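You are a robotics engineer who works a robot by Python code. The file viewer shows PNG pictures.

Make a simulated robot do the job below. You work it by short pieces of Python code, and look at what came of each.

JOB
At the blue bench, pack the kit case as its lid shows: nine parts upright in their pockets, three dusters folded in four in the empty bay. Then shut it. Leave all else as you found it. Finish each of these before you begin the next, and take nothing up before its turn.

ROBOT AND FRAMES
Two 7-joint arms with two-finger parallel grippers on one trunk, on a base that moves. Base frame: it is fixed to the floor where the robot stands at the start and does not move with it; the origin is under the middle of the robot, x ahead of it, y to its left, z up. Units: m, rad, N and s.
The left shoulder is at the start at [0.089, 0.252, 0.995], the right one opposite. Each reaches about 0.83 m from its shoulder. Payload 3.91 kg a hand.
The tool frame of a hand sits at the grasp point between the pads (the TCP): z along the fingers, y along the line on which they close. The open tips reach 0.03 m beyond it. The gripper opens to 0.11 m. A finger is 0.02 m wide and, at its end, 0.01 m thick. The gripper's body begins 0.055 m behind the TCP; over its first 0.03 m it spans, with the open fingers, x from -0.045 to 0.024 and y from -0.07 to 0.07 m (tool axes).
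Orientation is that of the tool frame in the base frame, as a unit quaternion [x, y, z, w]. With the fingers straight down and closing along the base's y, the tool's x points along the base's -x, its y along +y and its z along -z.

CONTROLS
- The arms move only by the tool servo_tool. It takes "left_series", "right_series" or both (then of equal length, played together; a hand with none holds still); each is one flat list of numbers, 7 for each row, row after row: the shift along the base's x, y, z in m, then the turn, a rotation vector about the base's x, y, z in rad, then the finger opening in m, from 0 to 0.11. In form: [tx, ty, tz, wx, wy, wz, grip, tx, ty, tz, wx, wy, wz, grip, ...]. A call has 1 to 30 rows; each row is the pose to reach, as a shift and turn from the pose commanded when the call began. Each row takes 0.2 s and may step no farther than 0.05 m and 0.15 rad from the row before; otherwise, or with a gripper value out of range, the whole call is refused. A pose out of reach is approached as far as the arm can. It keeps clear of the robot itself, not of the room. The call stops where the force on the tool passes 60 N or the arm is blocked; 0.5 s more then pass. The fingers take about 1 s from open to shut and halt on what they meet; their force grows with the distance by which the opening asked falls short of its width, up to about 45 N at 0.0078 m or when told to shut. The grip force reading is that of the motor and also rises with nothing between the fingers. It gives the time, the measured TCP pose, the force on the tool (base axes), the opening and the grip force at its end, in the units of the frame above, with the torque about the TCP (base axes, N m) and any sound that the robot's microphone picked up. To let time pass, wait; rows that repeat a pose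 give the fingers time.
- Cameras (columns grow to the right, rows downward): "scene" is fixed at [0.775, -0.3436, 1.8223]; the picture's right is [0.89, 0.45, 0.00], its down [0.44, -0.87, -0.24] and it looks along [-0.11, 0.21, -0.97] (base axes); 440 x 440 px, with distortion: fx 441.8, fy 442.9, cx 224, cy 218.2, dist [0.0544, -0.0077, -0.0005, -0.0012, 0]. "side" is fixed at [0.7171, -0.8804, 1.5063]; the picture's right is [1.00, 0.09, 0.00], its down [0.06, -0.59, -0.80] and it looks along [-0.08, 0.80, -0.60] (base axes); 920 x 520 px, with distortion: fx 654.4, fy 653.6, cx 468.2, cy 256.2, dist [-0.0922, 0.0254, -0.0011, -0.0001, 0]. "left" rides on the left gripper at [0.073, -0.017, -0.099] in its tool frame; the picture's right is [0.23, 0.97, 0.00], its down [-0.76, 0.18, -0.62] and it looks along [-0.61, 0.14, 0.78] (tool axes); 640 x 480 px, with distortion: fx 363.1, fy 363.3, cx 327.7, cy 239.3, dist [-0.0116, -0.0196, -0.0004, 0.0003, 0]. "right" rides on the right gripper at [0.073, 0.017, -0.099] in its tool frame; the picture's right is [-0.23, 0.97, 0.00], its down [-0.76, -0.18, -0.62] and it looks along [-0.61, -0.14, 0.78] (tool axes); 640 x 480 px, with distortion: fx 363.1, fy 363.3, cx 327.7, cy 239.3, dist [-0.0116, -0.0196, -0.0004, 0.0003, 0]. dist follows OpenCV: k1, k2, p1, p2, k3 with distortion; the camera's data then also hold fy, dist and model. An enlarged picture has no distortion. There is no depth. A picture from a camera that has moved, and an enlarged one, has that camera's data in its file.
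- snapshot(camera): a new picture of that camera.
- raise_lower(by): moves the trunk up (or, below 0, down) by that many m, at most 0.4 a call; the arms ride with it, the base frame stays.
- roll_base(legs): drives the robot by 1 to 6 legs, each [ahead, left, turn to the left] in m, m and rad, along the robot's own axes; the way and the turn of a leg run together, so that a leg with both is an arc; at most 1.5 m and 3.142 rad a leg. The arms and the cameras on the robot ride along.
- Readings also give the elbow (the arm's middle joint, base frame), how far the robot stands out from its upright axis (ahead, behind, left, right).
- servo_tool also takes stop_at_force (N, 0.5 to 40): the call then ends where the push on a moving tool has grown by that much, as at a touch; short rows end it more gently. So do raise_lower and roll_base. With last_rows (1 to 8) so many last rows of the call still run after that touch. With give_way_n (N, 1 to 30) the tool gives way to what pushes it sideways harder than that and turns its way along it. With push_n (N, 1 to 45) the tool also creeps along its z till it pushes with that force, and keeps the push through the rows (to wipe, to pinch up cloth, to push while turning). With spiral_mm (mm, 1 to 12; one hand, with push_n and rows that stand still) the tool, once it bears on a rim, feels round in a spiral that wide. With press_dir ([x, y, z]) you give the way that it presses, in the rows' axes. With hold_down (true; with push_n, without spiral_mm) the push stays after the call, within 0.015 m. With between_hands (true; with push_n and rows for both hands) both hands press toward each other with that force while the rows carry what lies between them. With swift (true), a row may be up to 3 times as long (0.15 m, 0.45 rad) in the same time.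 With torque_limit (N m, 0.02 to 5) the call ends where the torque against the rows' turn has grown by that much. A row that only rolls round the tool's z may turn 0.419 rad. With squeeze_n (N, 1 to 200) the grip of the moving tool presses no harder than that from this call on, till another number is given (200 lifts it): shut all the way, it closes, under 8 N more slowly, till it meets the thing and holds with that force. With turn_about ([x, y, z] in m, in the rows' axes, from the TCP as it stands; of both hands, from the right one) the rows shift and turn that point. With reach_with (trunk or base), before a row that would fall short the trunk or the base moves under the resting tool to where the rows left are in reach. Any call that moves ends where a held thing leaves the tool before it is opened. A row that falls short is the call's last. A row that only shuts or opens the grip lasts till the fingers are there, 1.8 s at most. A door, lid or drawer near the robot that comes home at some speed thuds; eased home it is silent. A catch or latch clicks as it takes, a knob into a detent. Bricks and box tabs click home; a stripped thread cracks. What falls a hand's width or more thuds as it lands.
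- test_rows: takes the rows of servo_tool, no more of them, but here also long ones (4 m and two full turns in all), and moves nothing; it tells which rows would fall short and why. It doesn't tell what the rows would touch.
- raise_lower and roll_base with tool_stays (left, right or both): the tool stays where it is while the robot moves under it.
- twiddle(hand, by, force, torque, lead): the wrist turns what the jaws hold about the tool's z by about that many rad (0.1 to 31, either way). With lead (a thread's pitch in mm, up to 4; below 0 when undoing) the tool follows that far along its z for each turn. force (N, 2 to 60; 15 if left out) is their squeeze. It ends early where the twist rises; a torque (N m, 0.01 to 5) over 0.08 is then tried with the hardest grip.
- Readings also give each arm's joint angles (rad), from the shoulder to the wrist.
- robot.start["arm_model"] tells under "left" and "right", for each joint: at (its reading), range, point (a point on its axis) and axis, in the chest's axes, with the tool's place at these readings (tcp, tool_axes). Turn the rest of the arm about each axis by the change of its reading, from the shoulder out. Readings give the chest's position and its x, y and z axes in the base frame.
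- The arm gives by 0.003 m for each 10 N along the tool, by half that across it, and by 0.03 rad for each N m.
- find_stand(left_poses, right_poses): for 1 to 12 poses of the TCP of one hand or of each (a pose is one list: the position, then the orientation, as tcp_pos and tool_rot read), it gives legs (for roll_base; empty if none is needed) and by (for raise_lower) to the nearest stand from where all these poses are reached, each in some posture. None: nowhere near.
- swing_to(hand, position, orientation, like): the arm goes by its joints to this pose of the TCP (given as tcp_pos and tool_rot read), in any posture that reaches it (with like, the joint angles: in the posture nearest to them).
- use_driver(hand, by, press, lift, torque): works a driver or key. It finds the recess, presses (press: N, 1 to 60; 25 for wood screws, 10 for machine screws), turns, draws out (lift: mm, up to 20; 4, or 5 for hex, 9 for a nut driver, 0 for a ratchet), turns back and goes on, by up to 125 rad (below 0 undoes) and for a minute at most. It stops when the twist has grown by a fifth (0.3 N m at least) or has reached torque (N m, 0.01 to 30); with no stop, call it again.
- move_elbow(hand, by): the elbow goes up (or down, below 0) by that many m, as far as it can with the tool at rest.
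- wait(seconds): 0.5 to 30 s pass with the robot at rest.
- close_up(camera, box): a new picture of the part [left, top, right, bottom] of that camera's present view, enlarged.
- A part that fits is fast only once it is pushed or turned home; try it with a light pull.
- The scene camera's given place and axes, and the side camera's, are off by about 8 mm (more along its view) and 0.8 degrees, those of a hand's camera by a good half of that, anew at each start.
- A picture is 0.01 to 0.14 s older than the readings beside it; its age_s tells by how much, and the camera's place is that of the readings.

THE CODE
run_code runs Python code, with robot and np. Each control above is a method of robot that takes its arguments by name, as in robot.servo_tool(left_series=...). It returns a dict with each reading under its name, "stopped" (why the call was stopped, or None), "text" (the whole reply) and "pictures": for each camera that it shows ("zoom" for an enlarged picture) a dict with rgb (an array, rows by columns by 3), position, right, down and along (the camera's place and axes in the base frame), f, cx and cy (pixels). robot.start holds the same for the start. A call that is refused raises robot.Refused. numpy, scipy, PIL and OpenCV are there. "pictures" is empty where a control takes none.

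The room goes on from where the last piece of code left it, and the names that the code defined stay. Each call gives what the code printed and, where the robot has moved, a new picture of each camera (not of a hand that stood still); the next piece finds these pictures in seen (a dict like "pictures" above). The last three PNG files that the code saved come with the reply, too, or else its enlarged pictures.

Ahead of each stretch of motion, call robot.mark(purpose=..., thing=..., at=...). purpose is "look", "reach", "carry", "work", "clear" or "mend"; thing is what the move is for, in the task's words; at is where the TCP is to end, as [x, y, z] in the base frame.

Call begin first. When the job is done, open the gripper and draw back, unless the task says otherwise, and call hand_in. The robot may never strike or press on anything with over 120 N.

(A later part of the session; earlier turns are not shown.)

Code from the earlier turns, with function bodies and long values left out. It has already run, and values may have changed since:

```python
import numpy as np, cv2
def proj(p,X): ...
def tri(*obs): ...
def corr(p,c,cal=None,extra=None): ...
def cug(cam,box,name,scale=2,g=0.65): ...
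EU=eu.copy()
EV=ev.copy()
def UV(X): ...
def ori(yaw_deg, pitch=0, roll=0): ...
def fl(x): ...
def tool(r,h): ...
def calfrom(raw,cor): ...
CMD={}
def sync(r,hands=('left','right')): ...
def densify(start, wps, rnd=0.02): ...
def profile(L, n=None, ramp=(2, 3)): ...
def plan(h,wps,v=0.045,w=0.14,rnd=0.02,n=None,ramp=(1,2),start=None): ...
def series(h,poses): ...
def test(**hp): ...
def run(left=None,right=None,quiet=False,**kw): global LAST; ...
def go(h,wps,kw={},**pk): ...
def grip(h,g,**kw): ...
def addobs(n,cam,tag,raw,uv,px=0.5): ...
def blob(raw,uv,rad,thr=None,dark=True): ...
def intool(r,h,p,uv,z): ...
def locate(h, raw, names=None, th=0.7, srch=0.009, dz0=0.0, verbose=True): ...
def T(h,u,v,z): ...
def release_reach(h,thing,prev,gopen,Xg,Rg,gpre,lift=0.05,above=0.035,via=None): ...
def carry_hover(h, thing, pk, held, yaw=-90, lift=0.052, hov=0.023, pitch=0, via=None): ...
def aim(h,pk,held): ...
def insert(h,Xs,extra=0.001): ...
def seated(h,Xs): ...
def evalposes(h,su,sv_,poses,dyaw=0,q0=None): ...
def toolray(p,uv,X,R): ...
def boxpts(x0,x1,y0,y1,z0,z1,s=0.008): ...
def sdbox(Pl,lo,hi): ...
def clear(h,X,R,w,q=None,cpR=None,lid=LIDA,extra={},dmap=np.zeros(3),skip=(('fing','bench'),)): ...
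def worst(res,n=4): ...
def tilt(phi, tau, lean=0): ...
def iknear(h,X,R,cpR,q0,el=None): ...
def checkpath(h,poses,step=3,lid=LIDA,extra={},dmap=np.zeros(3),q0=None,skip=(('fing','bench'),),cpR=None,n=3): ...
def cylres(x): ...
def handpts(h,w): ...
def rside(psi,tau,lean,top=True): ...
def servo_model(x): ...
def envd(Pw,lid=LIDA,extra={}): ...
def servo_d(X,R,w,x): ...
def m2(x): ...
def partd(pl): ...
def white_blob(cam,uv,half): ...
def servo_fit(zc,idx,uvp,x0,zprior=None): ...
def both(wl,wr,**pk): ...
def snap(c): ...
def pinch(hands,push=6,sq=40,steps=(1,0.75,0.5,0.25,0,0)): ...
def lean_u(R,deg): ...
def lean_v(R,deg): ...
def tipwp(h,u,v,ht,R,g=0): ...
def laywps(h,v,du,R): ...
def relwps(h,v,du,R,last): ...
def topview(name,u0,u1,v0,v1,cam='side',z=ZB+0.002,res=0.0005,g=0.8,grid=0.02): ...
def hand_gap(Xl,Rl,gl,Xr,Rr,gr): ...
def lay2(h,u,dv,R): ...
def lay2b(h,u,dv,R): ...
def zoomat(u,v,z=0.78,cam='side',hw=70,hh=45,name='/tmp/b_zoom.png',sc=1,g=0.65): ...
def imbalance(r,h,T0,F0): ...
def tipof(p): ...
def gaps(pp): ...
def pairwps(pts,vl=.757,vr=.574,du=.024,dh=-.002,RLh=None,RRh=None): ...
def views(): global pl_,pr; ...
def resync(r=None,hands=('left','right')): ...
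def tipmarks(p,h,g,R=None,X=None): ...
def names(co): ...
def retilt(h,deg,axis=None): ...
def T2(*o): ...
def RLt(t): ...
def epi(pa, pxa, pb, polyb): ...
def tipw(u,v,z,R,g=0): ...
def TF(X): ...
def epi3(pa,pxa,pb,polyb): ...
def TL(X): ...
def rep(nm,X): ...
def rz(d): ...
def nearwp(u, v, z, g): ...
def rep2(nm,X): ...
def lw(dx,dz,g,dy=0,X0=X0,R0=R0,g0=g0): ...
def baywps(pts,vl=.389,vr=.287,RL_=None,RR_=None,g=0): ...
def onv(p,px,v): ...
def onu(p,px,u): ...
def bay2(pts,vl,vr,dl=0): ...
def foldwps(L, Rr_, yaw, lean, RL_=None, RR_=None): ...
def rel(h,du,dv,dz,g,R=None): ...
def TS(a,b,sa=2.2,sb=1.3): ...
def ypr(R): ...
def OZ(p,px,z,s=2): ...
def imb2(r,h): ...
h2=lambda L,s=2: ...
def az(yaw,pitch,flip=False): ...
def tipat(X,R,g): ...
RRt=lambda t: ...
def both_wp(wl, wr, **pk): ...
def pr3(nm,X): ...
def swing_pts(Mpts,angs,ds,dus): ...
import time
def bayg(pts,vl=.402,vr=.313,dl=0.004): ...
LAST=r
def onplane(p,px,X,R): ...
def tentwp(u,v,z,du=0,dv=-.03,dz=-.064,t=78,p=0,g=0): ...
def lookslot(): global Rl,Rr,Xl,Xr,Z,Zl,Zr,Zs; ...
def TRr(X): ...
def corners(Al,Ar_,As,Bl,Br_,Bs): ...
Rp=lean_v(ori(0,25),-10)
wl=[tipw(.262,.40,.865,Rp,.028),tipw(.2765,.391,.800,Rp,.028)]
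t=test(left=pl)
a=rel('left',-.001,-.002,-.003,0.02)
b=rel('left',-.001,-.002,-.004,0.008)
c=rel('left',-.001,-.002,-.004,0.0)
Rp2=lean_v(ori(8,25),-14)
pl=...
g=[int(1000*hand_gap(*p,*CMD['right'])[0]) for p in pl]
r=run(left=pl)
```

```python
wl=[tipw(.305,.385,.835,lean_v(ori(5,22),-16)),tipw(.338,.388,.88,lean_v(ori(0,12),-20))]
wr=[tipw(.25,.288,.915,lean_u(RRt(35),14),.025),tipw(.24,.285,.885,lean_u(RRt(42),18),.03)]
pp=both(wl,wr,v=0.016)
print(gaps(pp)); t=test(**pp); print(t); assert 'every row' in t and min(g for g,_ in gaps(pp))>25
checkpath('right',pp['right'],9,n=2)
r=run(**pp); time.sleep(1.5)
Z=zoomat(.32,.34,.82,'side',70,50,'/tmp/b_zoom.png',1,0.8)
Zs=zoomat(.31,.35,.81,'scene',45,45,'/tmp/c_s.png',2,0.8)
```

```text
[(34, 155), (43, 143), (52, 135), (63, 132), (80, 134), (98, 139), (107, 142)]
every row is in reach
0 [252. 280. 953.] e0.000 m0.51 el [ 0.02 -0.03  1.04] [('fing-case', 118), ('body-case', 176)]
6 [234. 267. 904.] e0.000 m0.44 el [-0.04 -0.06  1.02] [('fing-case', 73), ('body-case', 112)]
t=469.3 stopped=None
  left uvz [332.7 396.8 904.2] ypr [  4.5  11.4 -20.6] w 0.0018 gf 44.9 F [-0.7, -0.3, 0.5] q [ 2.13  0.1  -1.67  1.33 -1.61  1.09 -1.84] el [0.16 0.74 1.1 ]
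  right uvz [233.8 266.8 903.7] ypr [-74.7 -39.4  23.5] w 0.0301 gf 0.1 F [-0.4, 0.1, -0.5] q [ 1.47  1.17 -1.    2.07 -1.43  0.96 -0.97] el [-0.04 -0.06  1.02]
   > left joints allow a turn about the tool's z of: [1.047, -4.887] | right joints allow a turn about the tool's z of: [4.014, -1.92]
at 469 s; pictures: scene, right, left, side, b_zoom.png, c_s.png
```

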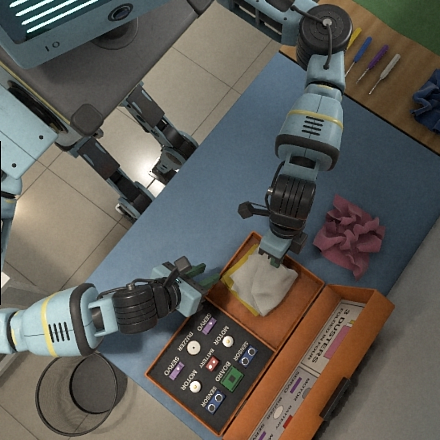

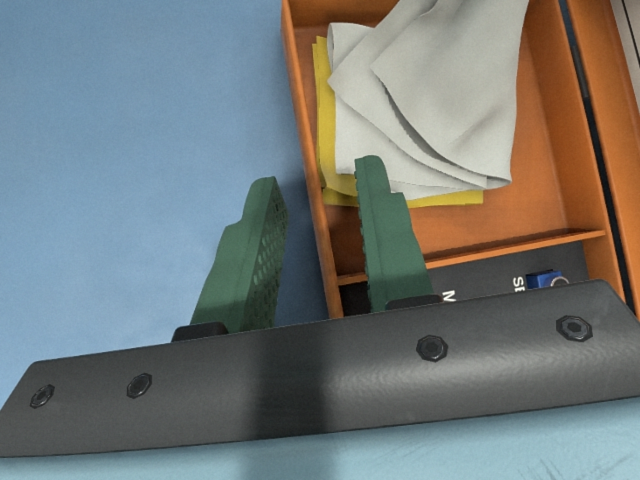

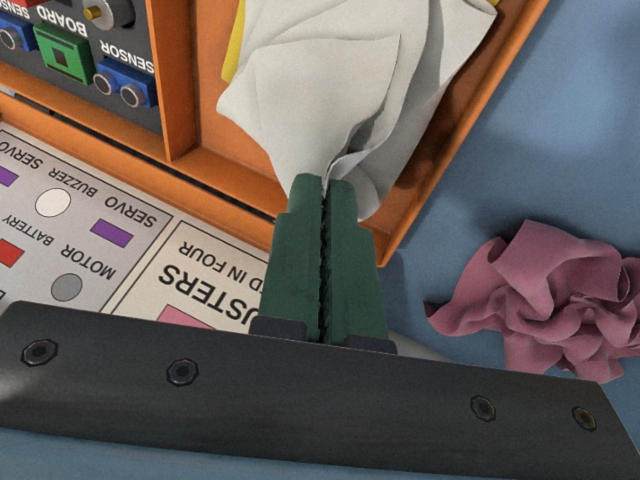

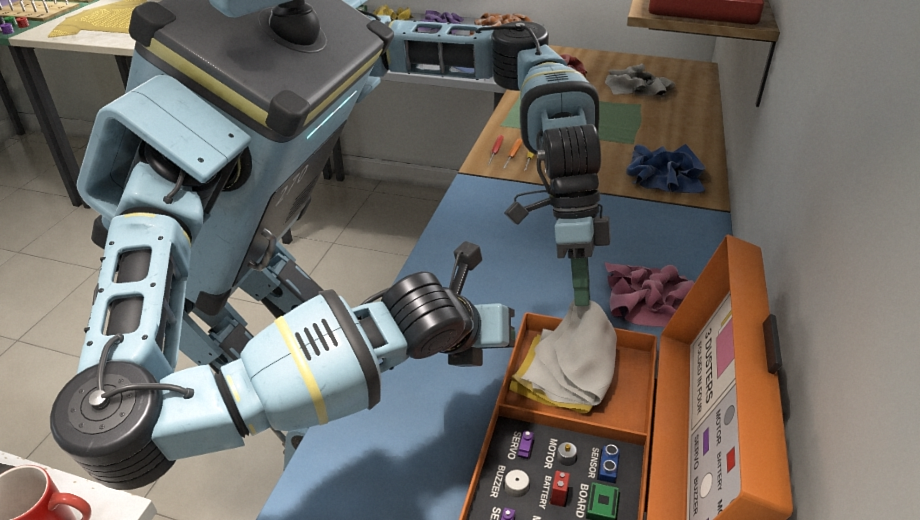

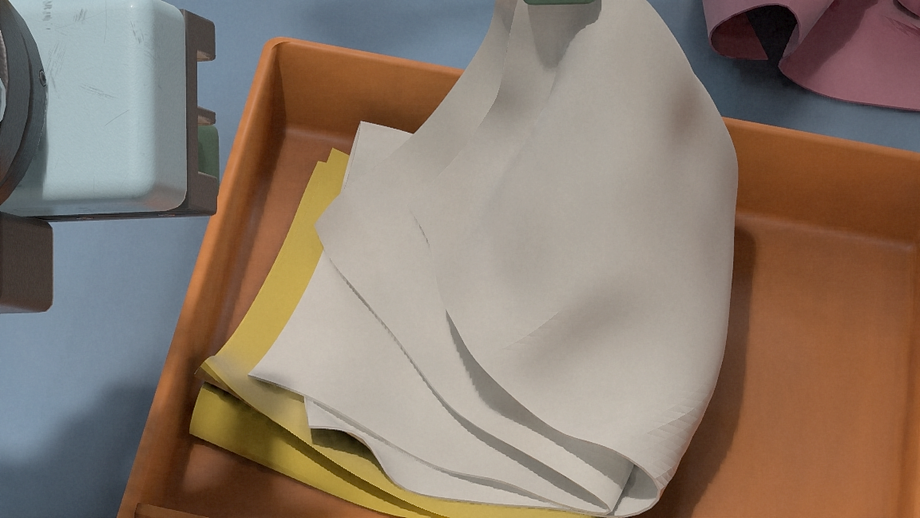

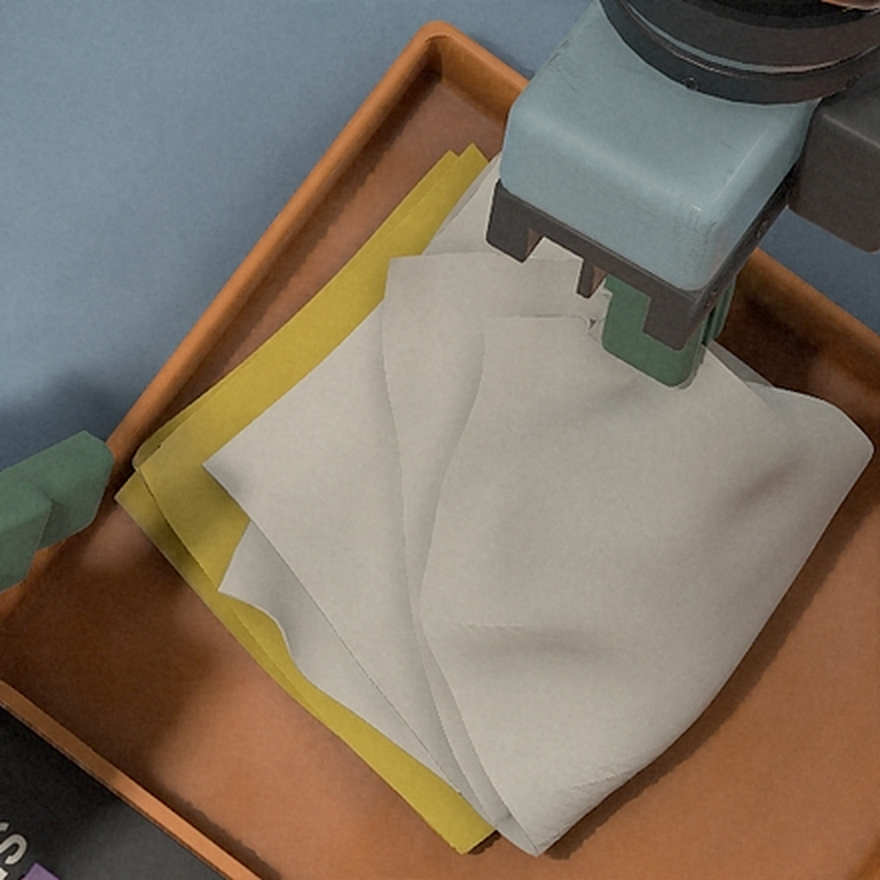

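```python
Zr=corr(cug('right',[300,0,540,210],'/tmp/a_r.png',2,1.2),'right')
Zl=corr(cug('left',[200,0,520,240],'/tmp/b_l.png',2,1.2),'left')
R0=snap('right')
for n,a,b,c in [('B_t',(316,226),(388,258),(329,80)),('A_t',(411,212),(484,317),(371,68)),('B_b',(248,375),(204,464),None),('A_b',(311,428),(219,592),None),("M'",(360,122),None,(331,24)),('foldR out',(640,512),(538,853),None),('foldR in',(615,512),(497,828),None)]:
    obs=[(Z,a)]+([(Zs,(b[0]/2,b[1]/2))] if b else [])+([(R0,c)] if c else [])
    print(n,T2(*obs), T2(*obs[:2])[0])
```

```text
B_t (array([274., 382., 781.]), [0.0015, 0.0019, 0.0024]) [273. 384. 777.]
A_t (array([302., 382., 794.]), [0.0012, 0.0021, 0.0022]) [301. 384. 790.]
B_b (array([267., 315., 782.]), [0.0002, 0.0002]) [267. 315. 782.]
A_b (array([289., 292., 792.]), [0.0001, 0.0001]) [289. 292. 792.]
M' (array([281., 414., 796.]), [0.0009, 0.0009]) [281. 414. 796.]
foldR out (array([383., 289., 789.]), [0.0023, 0.0023]) [383. 289. 789.]
foldR in (array([374., 288., 788.]), [0.0, 0.0]) [374. 288. 788.]
at 469 s; pictures: a_r.png, b_l.png
```

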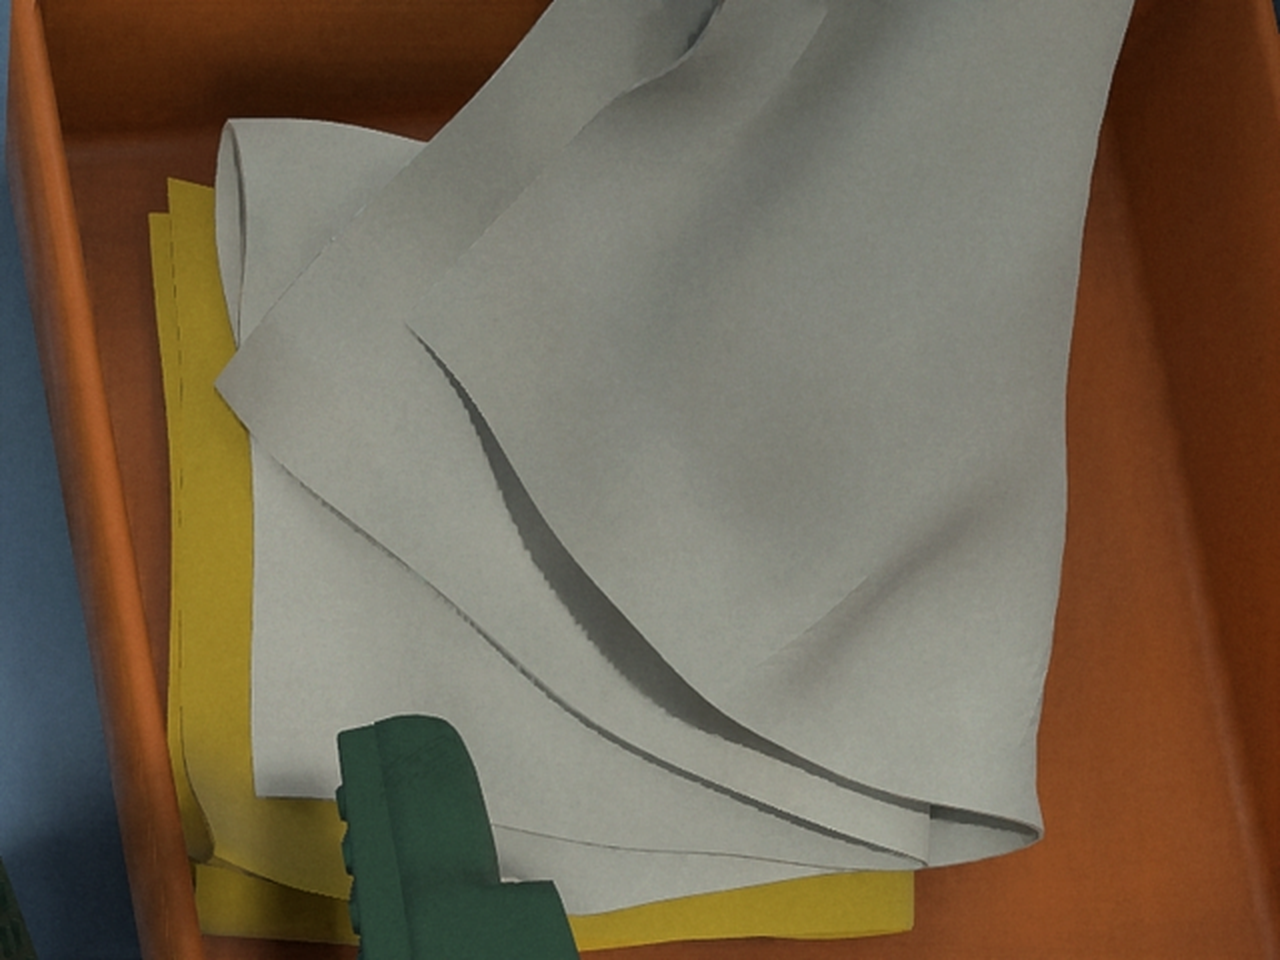

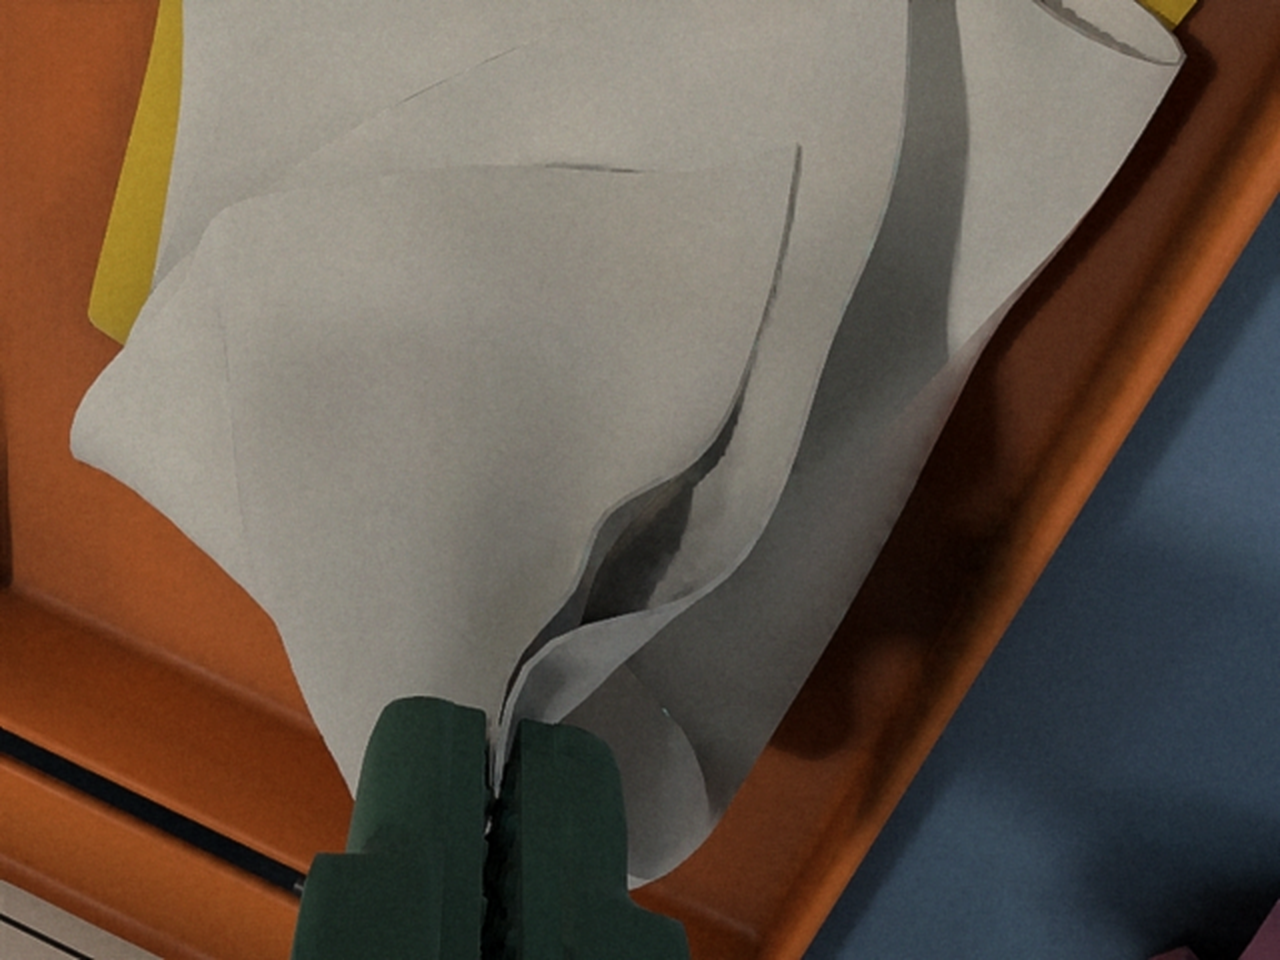

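```python
BZ=[(316,226),(330,203),(380,160),(420,120),(460,70),(495,10),(510,-20)]
BR=h2([(217,385),(290,290),(370,200),(430,140),(500,60),(552,0)])
BL=h2([(908,0),(900,140),(880,230),(835,340),(805,420),(775,510),(720,580),(640,612),(570,635),(520,680)])
AZ=[(411,212),(450,160),(485,115),(505,60),(515,0)]
AR=h2([(408,322),(480,240),(550,165),(615,97),(670,65),(700,30),(722,0)])
AL=h2([(798,145),(780,270),(745,380),(700,460),(610,515),(575,590),(520,660)])
for nm,L_,Z_,R_ in (('B',BL,BZ,BR),('A',AL,AZ,AR)):
    for px in L_:
        X=epi3(Zl,px,Z,Z_); X2=epi3(Zl,px,Zr,R_)
        print(nm,np.round(UV(X)*1000),tri((Zl,px),(Z,proj(Z,[X])[0]))[1][0],'|',np.round(UV(X2)*1000),tri((Zl,px),(Zr,proj(Zr,[X2])[0]))[1][0])
print(np.round(UV(tipof(CMD['left']))*1000))
```

```text
B [283. 389. 793.] 0.0001 | [285. 389. 788.] 0.0
B [293. 395. 804.] 0.0 | [295. 395. 798.] 0.0
B [299. 398. 813.] 0.0 | [301. 397. 807.] 0.0
B [306. 399. 827.] 0.0 | [308. 399. 822.] 0.0
B [310. 400. 837.] 0.0 | [313. 400. 832.] 0.0
B [314. 401. 849.] 0.0001 | [318. 401. 837.] 0.0013
B [317. 400. 859.] 0.0 | [319. 398. 844.] 0.0035
B [319. 394. 868.] 0.0 | [316. 392. 855.] 0.0048
B [320. 390. 874.] 0.0 | [314. 387. 864.] 0.0057
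B [321. 388. 881.] 0.0 | [313. 384. 870.] 0.007
A [302. 383. 792.] 0.0 | [303. 383. 792.] 0.0007
A [310. 388. 807.] 0.0 | [312. 388. 801.] 0.0
A [316. 391. 822.] 0.0 | [319. 390. 816.] 0.0
A [320. 391. 835.] 0.0 | [323. 390. 829.] 0.0
A [322. 386. 849.] 0.0 | [325. 385. 845.] 0.0
A [324. 387. 862.] 0.0 | [328. 385. 855.] 0.0004
A [324. 386. 875.] 0.0 | [329. 383. 861.] 0.0026
[338. 388. 880.]
at 469 s; pictures: none, as the robot has not moved
```

```python
wl=[tipw(.335,.385,.96,lean_v(ori(0,8),-14)),tipw(.315,.38,1.05,lean_v(ori(0,4),-8)),tipw(.27,.40,1.11,ori(0,0)),tipw(.175,.45,1.105,ori(0,0))]
wr=[tipw(.21,.27,.905,lean_u(RRt(52),10),.04),tipw(.185,.27,.93,lean_u(RRt(65),4),.05),tipw(.175,.29,.95,RRt(75),.05),tipw(.175,.33,.965,RRt(78),.05)]
pp=both_wp(wl,wr,v=0.03)
print(len(pp['left']),gaps(pp)); t=test(**pp); print(t); assert 'every row' in t and min(g for g,_ in gaps(pp))>25
checkpath('right',pp['right'],4,n=2); checkpath('left',pp['left'],4,n=2)
robot.mark(purpose='mend',thing='uneven fold of the grey duster',at=fl(pp['left'][-1][0]))
r=run(**pp); time.sleep(2.5)
Z=zoomat(.18,.45,.96,'side',80,80,'/tmp/b_zoom.png',1,0.8)
Zs=zoomat(.175,.45,.97,'scene',45,45,'/tmp/c_s.png',2,0.8)
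```

```text
14 [(114, 148), (123, 160), (133, 172), (143, 183), (151, 191), (161, 200), (169, 207), (176, 210), (180, 211), (179, 206), (175, 197), (172, 189), (170, 185), (170, 184)]
every row is in reach
0 [228. 263. 908.] e0.000 m0.45 el [-0.05 -0.07  1.02] [('fing-case', 79), ('body-case', 115)]
4 [195. 248. 932.] e0.000 m0.49 el [-0.08 -0.08  1.03] [('fing-case', 111), ('body-case', 125)]
8 [177. 263. 955.] e0.000 m0.49 el [-0.09 -0.08  1.02] [('body-case', 134), ('fing-case', 139)]
12 [175. 300. 969.] e0.000 m0.44 el [-0.07 -0.07  1.01] [('body-case', 143), ('fing-case', 154)]
13 [175. 304. 970.] e0.000 m0.43 el [-0.07 -0.07  1.  ] [('body-case', 144), ('fing-case', 156)]
0 [332. 396. 923.] e0.000 m0.48 el [0.16 0.73 1.11] [('fing-case', 96), ('body-lid', 136)]
4 [ 322.  387. 1033.] e0.000 m0.34 el [0.15 0.69 1.18] [('body-lid', 176), ('fing-lid', 178)]
8 [ 274.  399. 1125.] e0.000 m0.22 el [0.12 0.66 1.23] [('elbow-shelf', 240), ('upper-shelf', 245)]
12 [ 185.  445. 1132.] e0.000 m0.23 el [0.13 0.74 1.25] [('elbow-shelf', 191), ('upper-shelf', 196)]
13 [ 175.  450. 1131.] e0.000 m0.24 el [0.12 0.75 1.25] [('elbow-shelf', 188), ('upper-shelf', 193)]
t=472.7 stopped=None
  left uvz [ 174.8  450.2 1131.2] ypr [-0.1  0.1 -0.2] w 0.0018 gf 44.6 F [0.4, -0.4, -0.2] q [ 2.56  0.12 -1.42  1.53 -1.11  1.77 -1.65] el [0.13 0.75 1.25]
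  right uvz [175.  304.2 970.5] ypr [-90.5 -77.6  -0.4] w 0.0511 gf 0.1 F [-0.5, 0.0, -0.2] q [ 1.28  1.23 -0.88  2.09 -0.59  0.84 -1.32] el [-0.07 -0.07  1.01]
   > left joints allow a turn about the tool's z of: [1.396, -4.887] | right joints allow a turn about the tool's z of: [4.712, -2.094]
at 476 s; pictures: scene, right, left, side, b_zoom.png, c_s.png
```

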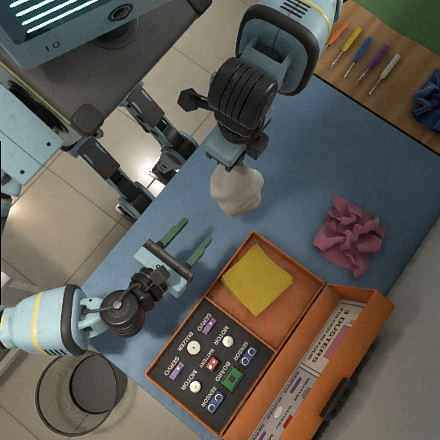

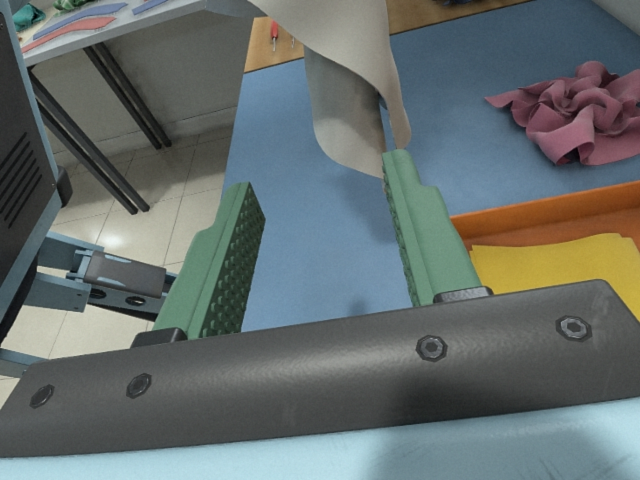

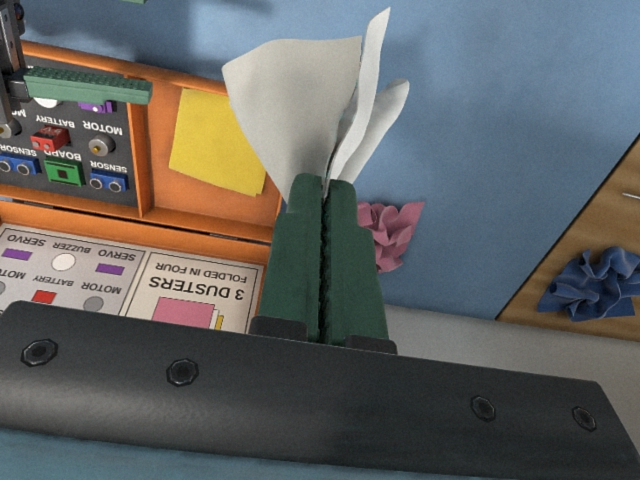

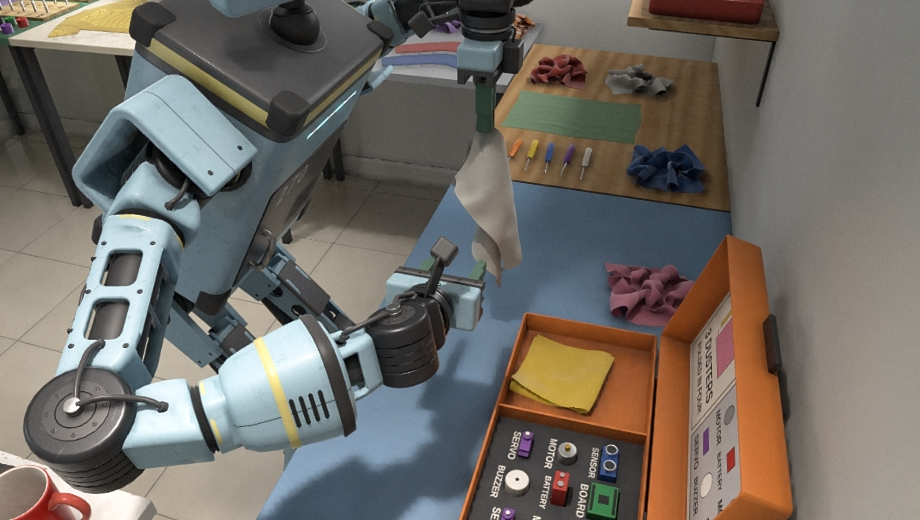

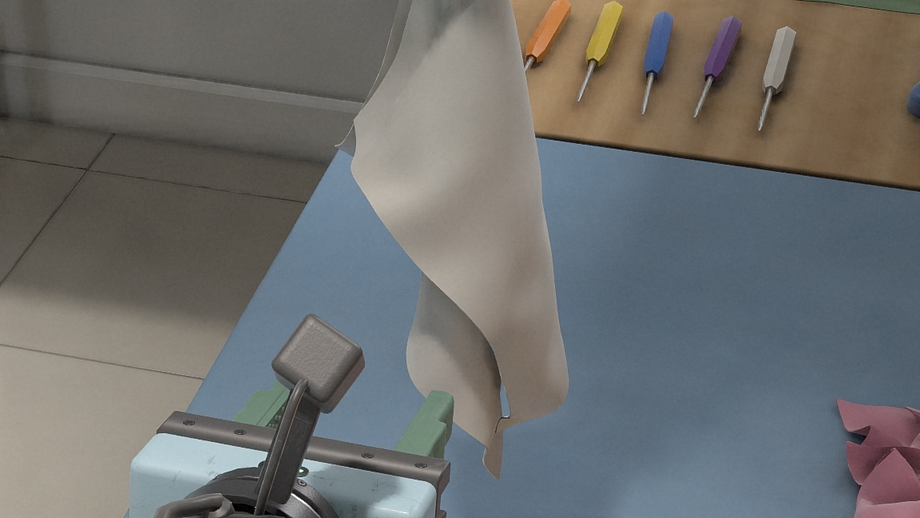

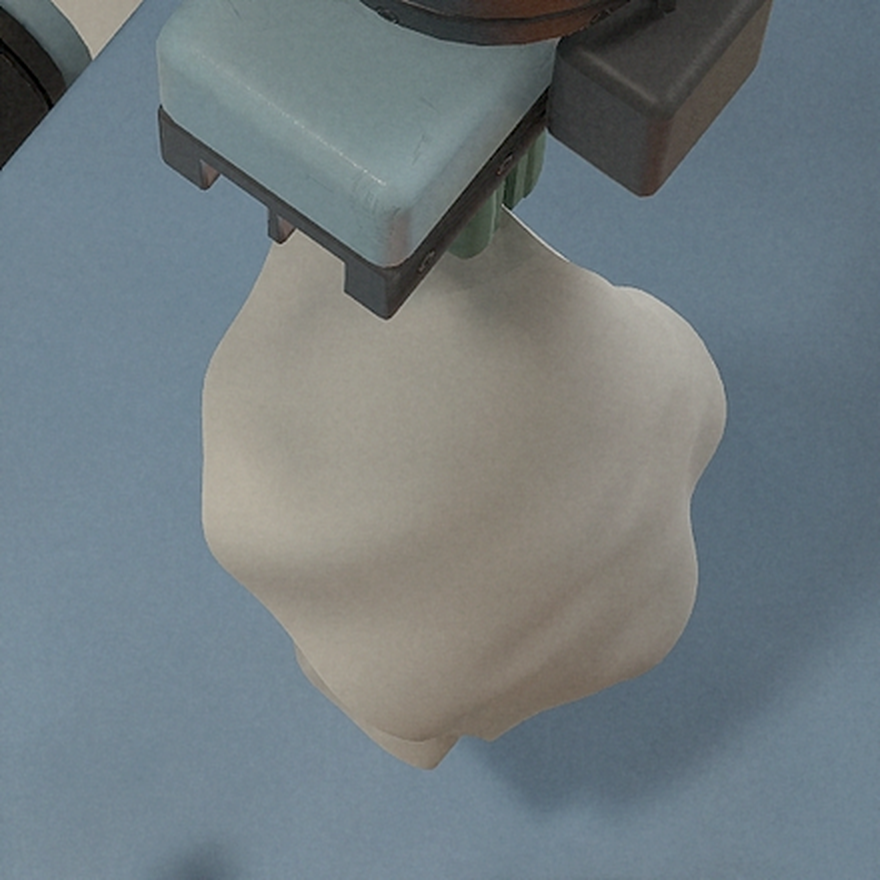

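```python
L0=snap('left'); R0=snap('right'); Xl,Rl=tool(LAST,'left'); tl=tipof(CMD['left'])
for n,a,b in (('B',(336,147),(389,8)),('A',(354,122),(361,37))):
    X,e=tri((Z,a),(L0,b)); print(n,np.round(UV(X)*1000),e,np.round(1000*np.array([(X-tl)@EU,(X-tl)@EV,(X-tl)[2]])),round(1000*np.linalg.norm(X-tl)))
# reach tests for the coming poses from this stand
def chk(h,wps,**k):
    pl=plan(h,wps,**k); print(h,len(pl),test(**{h:pl[::max(1,len(pl)//25)]+[pl[-1]]})[:230]); checkpath(h,pl,max(1,len(pl)//3),n=2); return pl
chk('left',[tipw(.175,.47,1.11,RLt(15)),tipw(.175,.47,1.04,RLt(45)),tipw(.175,.45,1.0,RLt(69)),tipw(.175,.52,1.0,RLt(75))])
chk('right',[tipw(.175,.42,1.0,RRt(80)),tipw(.175,.40,1.06,RRt(55)),tipw(.175,.42,1.105,RRt(30))])
```

```text
B [115. 473. 996.] [0.0004, 0.0004] [ -60.   23. -109.] 127
A [ 128.  459. 1020.] [0.0007, 0.0007] [-47.   9. -85.] 98
left 21 every row is in reach
0 [ 175.  452. 1132.] e0.000 m0.25 el [0.12 0.75 1.25] [('elbow-shelf', 186), ('upper-shelf', 191)]
7 [ 175.  468. 1134.] e0.000 m0.34 el [0.11 0.8  1.26] [('elbow-shelf', 179), ('upper-shelf', 184)]
14 [ 175.  487. 1072.] e0.000 m0.49 el [0.1  0.91 1.19] [('elbow-shelf', 153), ('fore-shelf', 156)]
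20 [ 175.  545. 1007.] e0.000 m0.33 el [0.03 1.   1.03] [('fore-shelf', 154), ('wrist-shelf', 171)]
right 10 right hand would fall short: row 10, 11 (row 10: the arm would meet the other arm; short by 0.009 m and 0.07 rad; the last pose is in reach with the trunk moved by 0.05 m; with reach_with the robot looks for a place from which the
0 [175. 330. 980.] e0.000 m0.40 el [-0.05 -0.06  1.  ] [('body-case', 152), ('fing-case', 167)]
3 [ 175.  387. 1036.] e0.000 m0.33 el [ 0.01 -0.04  1.04] [('elbow-bench', 212), ('body-case', 216)]
6 [ 175.  388. 1093.] e0.000 m0.42 el [ 0.06 -0.01  1.11] [('fing-case', 271), ('elbow-bench', 283)]
9 [ 175.  407. 1128.] e0.000 m0.56 el [0.09 0.04 1.17] [('fing-case', 303), ('upper-bench', 306)]
at 476 s; pictures: scene, side
```

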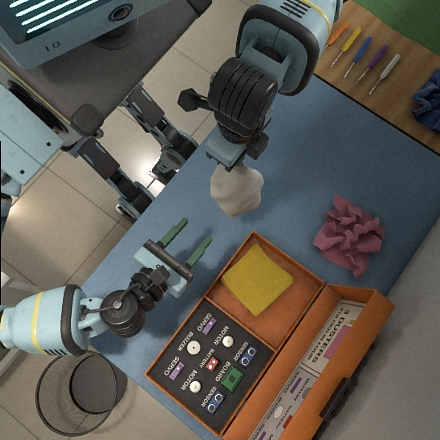

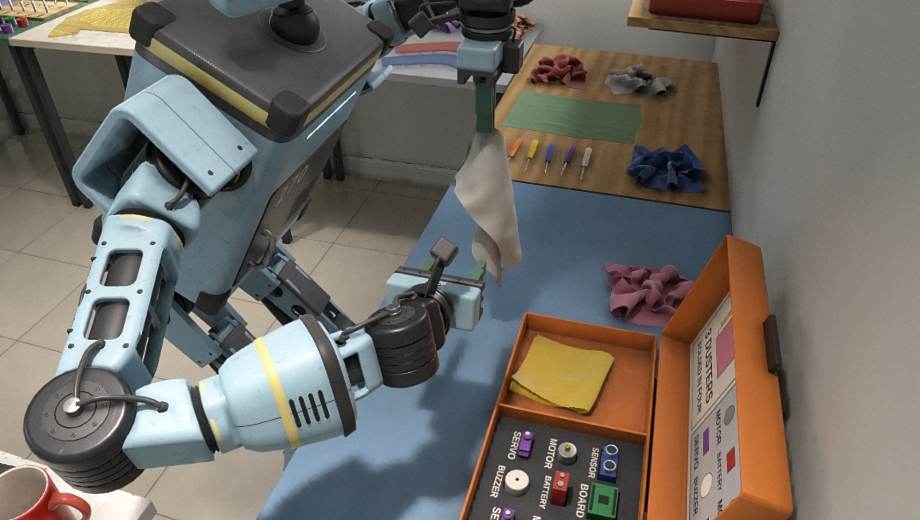

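```python
RL1=lean_v(ori(100),-15)
pp=both([tipw(.175,.475,1.105,RL1)],[tipw(.165,.34,1.005,RRt(75),.05)],v=0.03,w=0.14)
t=test(**pp); print(len(pp['left']),t,gaps(pp)[::3]); assert 'every row' in t
robot.mark(purpose='reach',thing='two corners of the grey duster',at=fl(pp['right'][-1][0]))
r=run(**pp); time.sleep(3)
Xl,Rl=tool(LAST,'left'); Xr,Rr=tool(LAST,'right')
Zs=zoomat(.17,.42,1.02,'scene',35,35,'/tmp/c_s.png',2,0.8)
Z=zoomat(.17,.43,1.02,'side',50,45,'/tmp/b_zoom.png',1,0.8)
```

```text
14 every row is in reach [(168, 183), (163, 178), (158, 174), (155, 171), (154, 168)]
t=478.9 stopped=None
  left uvz [ 175.5  481.2 1130.4] ypr [100.6 -14.7   2.7] w 0.0018 gf 45.0 F [-0.6, 0.1, 0.3] q [ 2.68  0.36 -1.59  1.73 -0.96  1.41  0.  ] el [0.1  0.83 1.27]
  right uvz [ 165.1  314.  1011.3] ypr [-90.7 -74.9  -0.4] w 0.0511 gf 0.1 F [-0.6, 0.5, 0.0] q [ 1.39  1.24 -0.87  2.16 -0.66  0.83 -1.12] el [-0.06 -0.07  1.03]
   > left joints allow a turn about the tool's z of: [3.142, -3.142] | right joints allow a turn about the tool's z of: [4.887, -2.269]
at 479 s; pictures: scene, right, left, side, c_s.png, b_zoom.png
```

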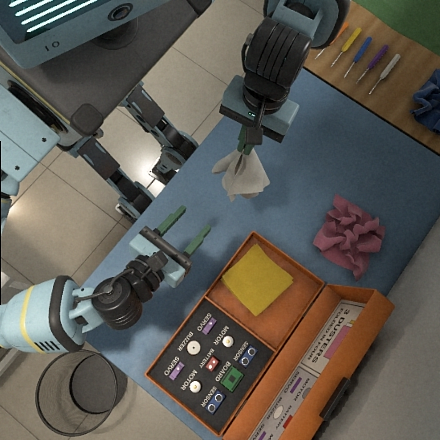

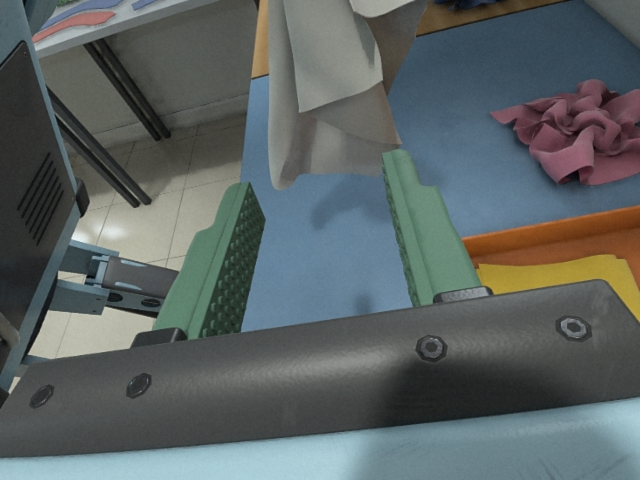

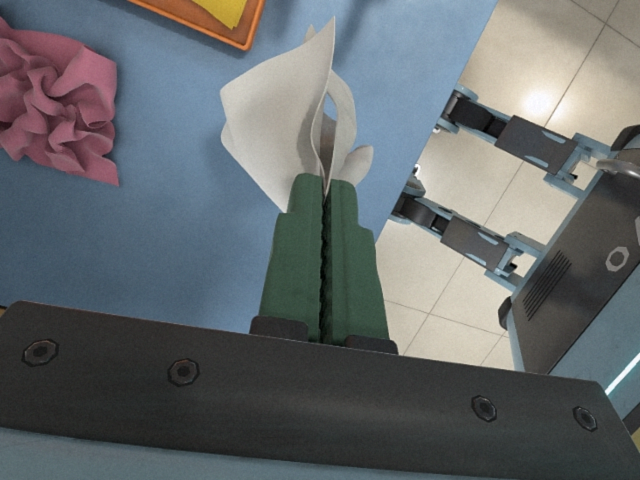

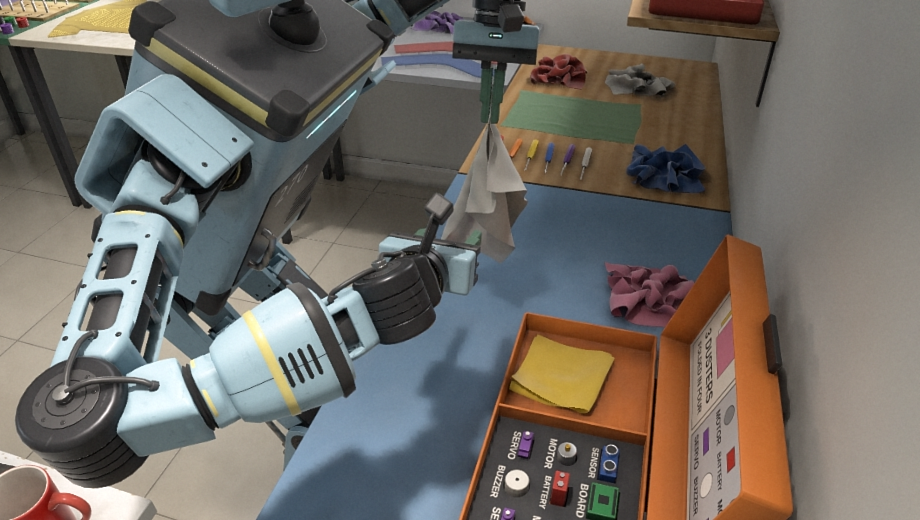

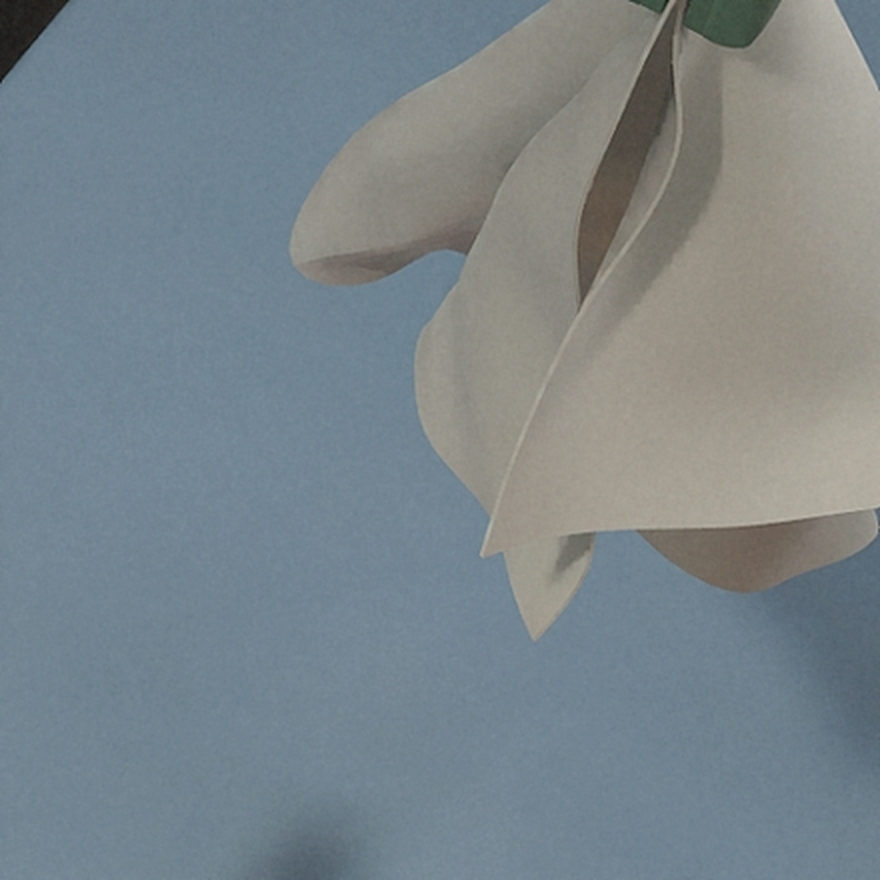

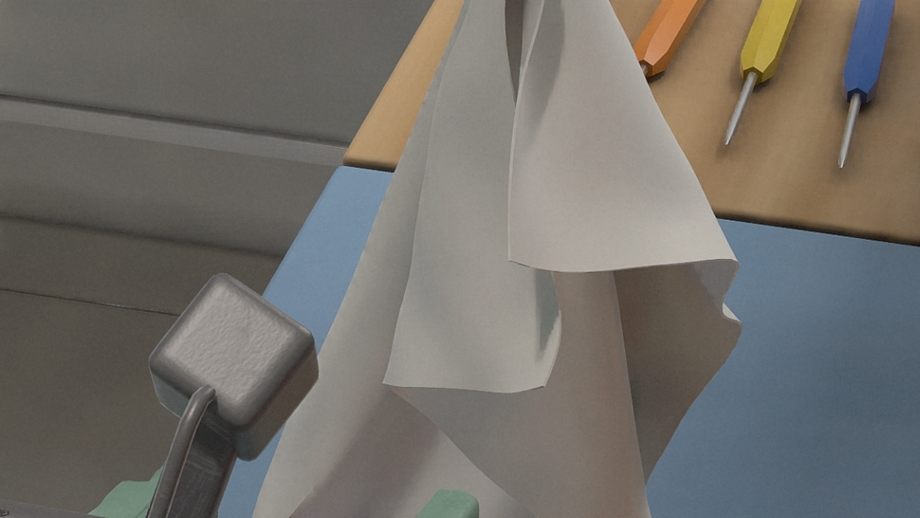

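```python
L0=snap('left'); R0=snap('right'); tl=tipof(CMD['left'])
def rep(n,*obs):
    X,e=tri(*obs); print(n,np.round(UV(X)*1000),e,'rel L',np.round(1000*np.array([(X-tl)@EU,(X-tl)@EV,(X-tl)[2]])),round(1000*np.linalg.norm(X-tl))); return X
XA=rep('A',(Z,(510,261)),(Zs,(483/2,556/2)),(L0,(334,17)))
XB=rep('B',(Z,(545,386)),(Zs,(535/2,640/2)),(L0,(308,27)))
rep('A side bend',(Z,(737,261)),(L0,(220,92)))
rep('B side bend',(Z,(385,384)),(Zs,(415/2,385/2)))
rep('B side bend',(Z,(385,384)),(R0,(300,112)))
print(np.round(proj(R0,[XA,XB])))
As=h2([(483,556),(505,470),(545,375),(590,295),(640,225),(675,160),(680,100),(675,50),(690,0)])
for px in [(510,261),(509,200),(513,130),(522,70),(530,20)]:
    X=epi3(Z,px,Zs,As); print('Aedge',np.round(UV(X)*1000))
```

```text
A [ 190.  404. 1038.] [0.0008, 0.0005, 0.0008] rel L [ 15. -71. -67.] 99
B [ 199.  408. 1002.] [0.0011, 0.0007, 0.0018] rel L [  24.  -67. -103.] 125
A side bend [ 234.  460. 1013.] [0.0008, 0.0008] rel L [ 59. -15. -92.] 111
B side bend [150. 437. 975.] [0.0016, 0.0016] rel L [ -25.  -38. -130.] 137
B side bend [150. 432. 978.] [0.0003, 0.0003] rel L [ -25.  -43. -127.] 136
[[351.  10.]
 [379.  79.]]
Aedge [ 188.  408. 1036.]
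Aedge [ 186.  416. 1047.]
Aedge [ 171.  480. 1029.]
Aedge [ 174.  474. 1050.]
Aedge [ 177.  468. 1067.]
at 479 s; pictures: none, as the robot has not moved
```

```python
RL1=lean_v(ori(68),-15)
pp=both([tipw(.178,.475,1.105,RL1)],[tipw(.168,.382,1.0,RRt(76),.04)],v=0.02,w=0.11)
t=test(**pp); print(len(pp['left']),t,gaps(pp)[::2]); assert 'every row' in t
robot.mark(purpose='reach',thing='corner of the grey duster',at=fl(pp['right'][-1][0]))
r=run(**pp); time.sleep(3)
Xl,Rl=tool(LAST,'left'); Xr,Rr=tool(LAST,'right'); tl=tipof(CMD['left'])
Zs=zoomat(.165,.41,1.01,'scene',30,30,'/tmp/c_s.png',2,0.8)
L0=snap('left'); R0=snap('right')
```

```text
7 every row is in reach [(151, 164), (140, 154), (130, 145), (125, 140)]
t=481.3 stopped=None
  left uvz [ 178.3  481.1 1130.2] ypr [ 67.4 -13.8  -5.9] w 0.0018 gf 44.7 F [-0.4, -0.5, 0.6] q [ 2.59  0.35 -1.48  1.73 -1.04  1.48 -0.52] el [0.11 0.82 1.25]
  right uvz [ 168.   355.9 1006.5] ypr [-89.3 -76.    0.6] w 0.0403 gf 0.0 F [-0.7, 0.3, -0.3] q [ 1.43  1.13 -0.93  2.18 -0.79  0.74 -1.02] el [-0.03 -0.06  1.01]
   > left joints allow a turn about the tool's z of: [2.618, -3.665] | right joints allow a turn about the tool's z of: [5.061, -2.269]
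at 482 s; pictures: scene, right, left, side, c_s.png
```

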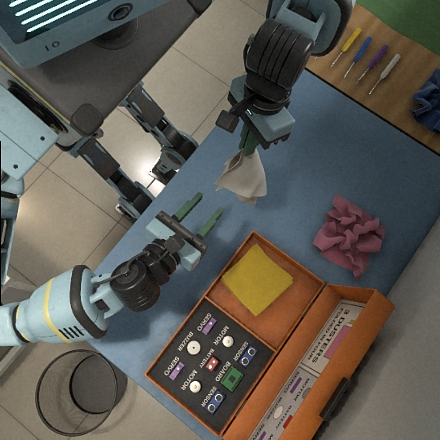

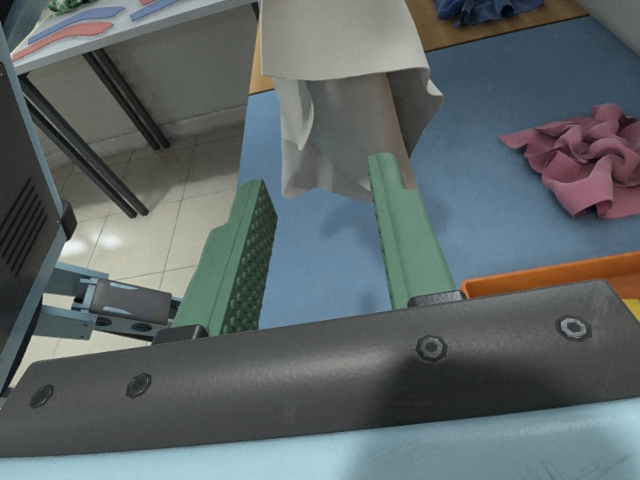

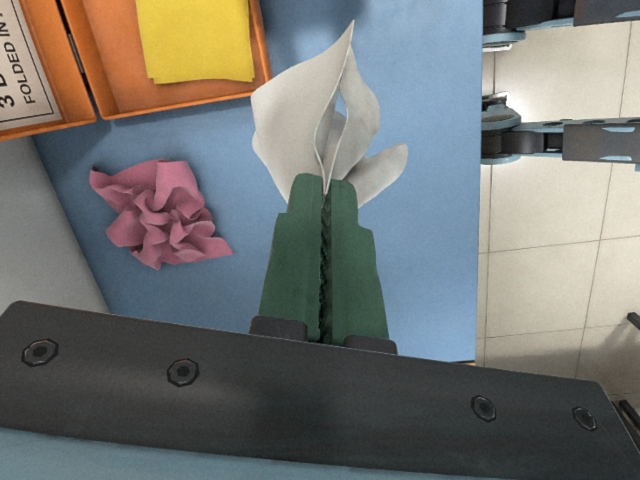

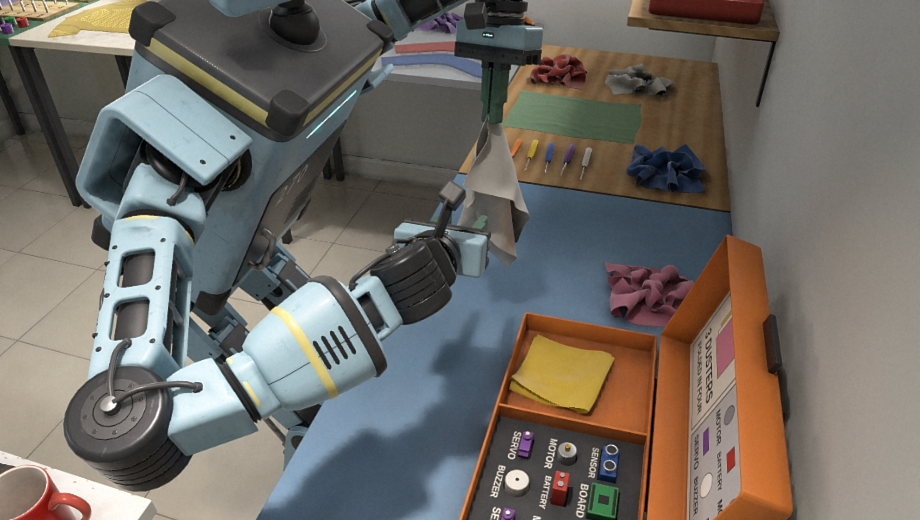

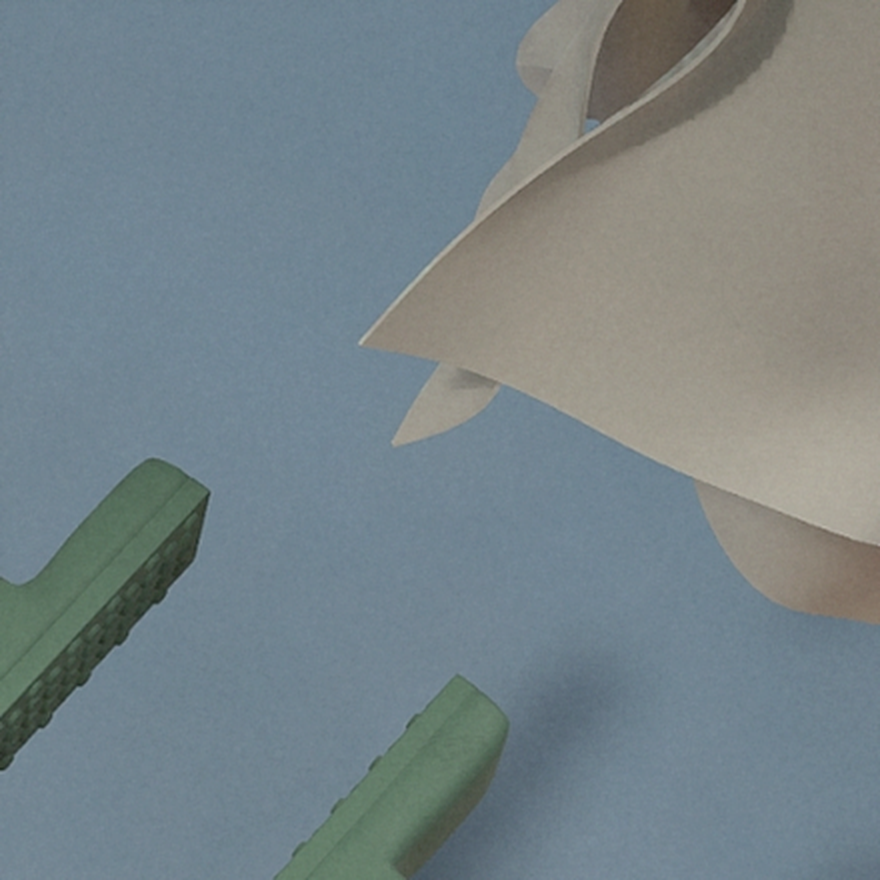

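```python
Zr=corr(cug('right',[240,40,400,180],'/tmp/a_r.png',1,0.8),'right')
XB=rep('B',(Zs,(392/2,444/2)),(R0,(303,150))); print(TRr(XB))
XA=rep('A',(Zs,(360/2,343/2)),(R0,(261,74)),(L0,(354,19))); print(TRr(XA))
X=rep('B side',(Zs,(440/2,362/2)),(R0,(282,135))); print(TRr(X))
X=rep('B top',(Zs,(498/2,388/2)),(R0,(314,112))); print(TRr(X))
```

```text
B [159. 409. 998.] [0.0015, 0.0015] rel L [ -19.  -66. -107.] 127
[ 4.4 -8.8 53.4]
A [ 155.  406. 1038.] [0.0012, 0.0008, 0.0008] rel L [-23. -69. -67.] 99
[ 42.4 -12.5  41.3]
B side [153. 422. 999.] [0.0025, 0.0025] rel L [ -25.  -53. -106.] 121
[  8.4 -14.6  65.5]
B top [ 168.  421. 1008.] [0.0013, 0.0013] rel L [-10. -54. -97.] 112
[16.8 -0.4 63. ]
at 482 s; pictures: a_r.png
```

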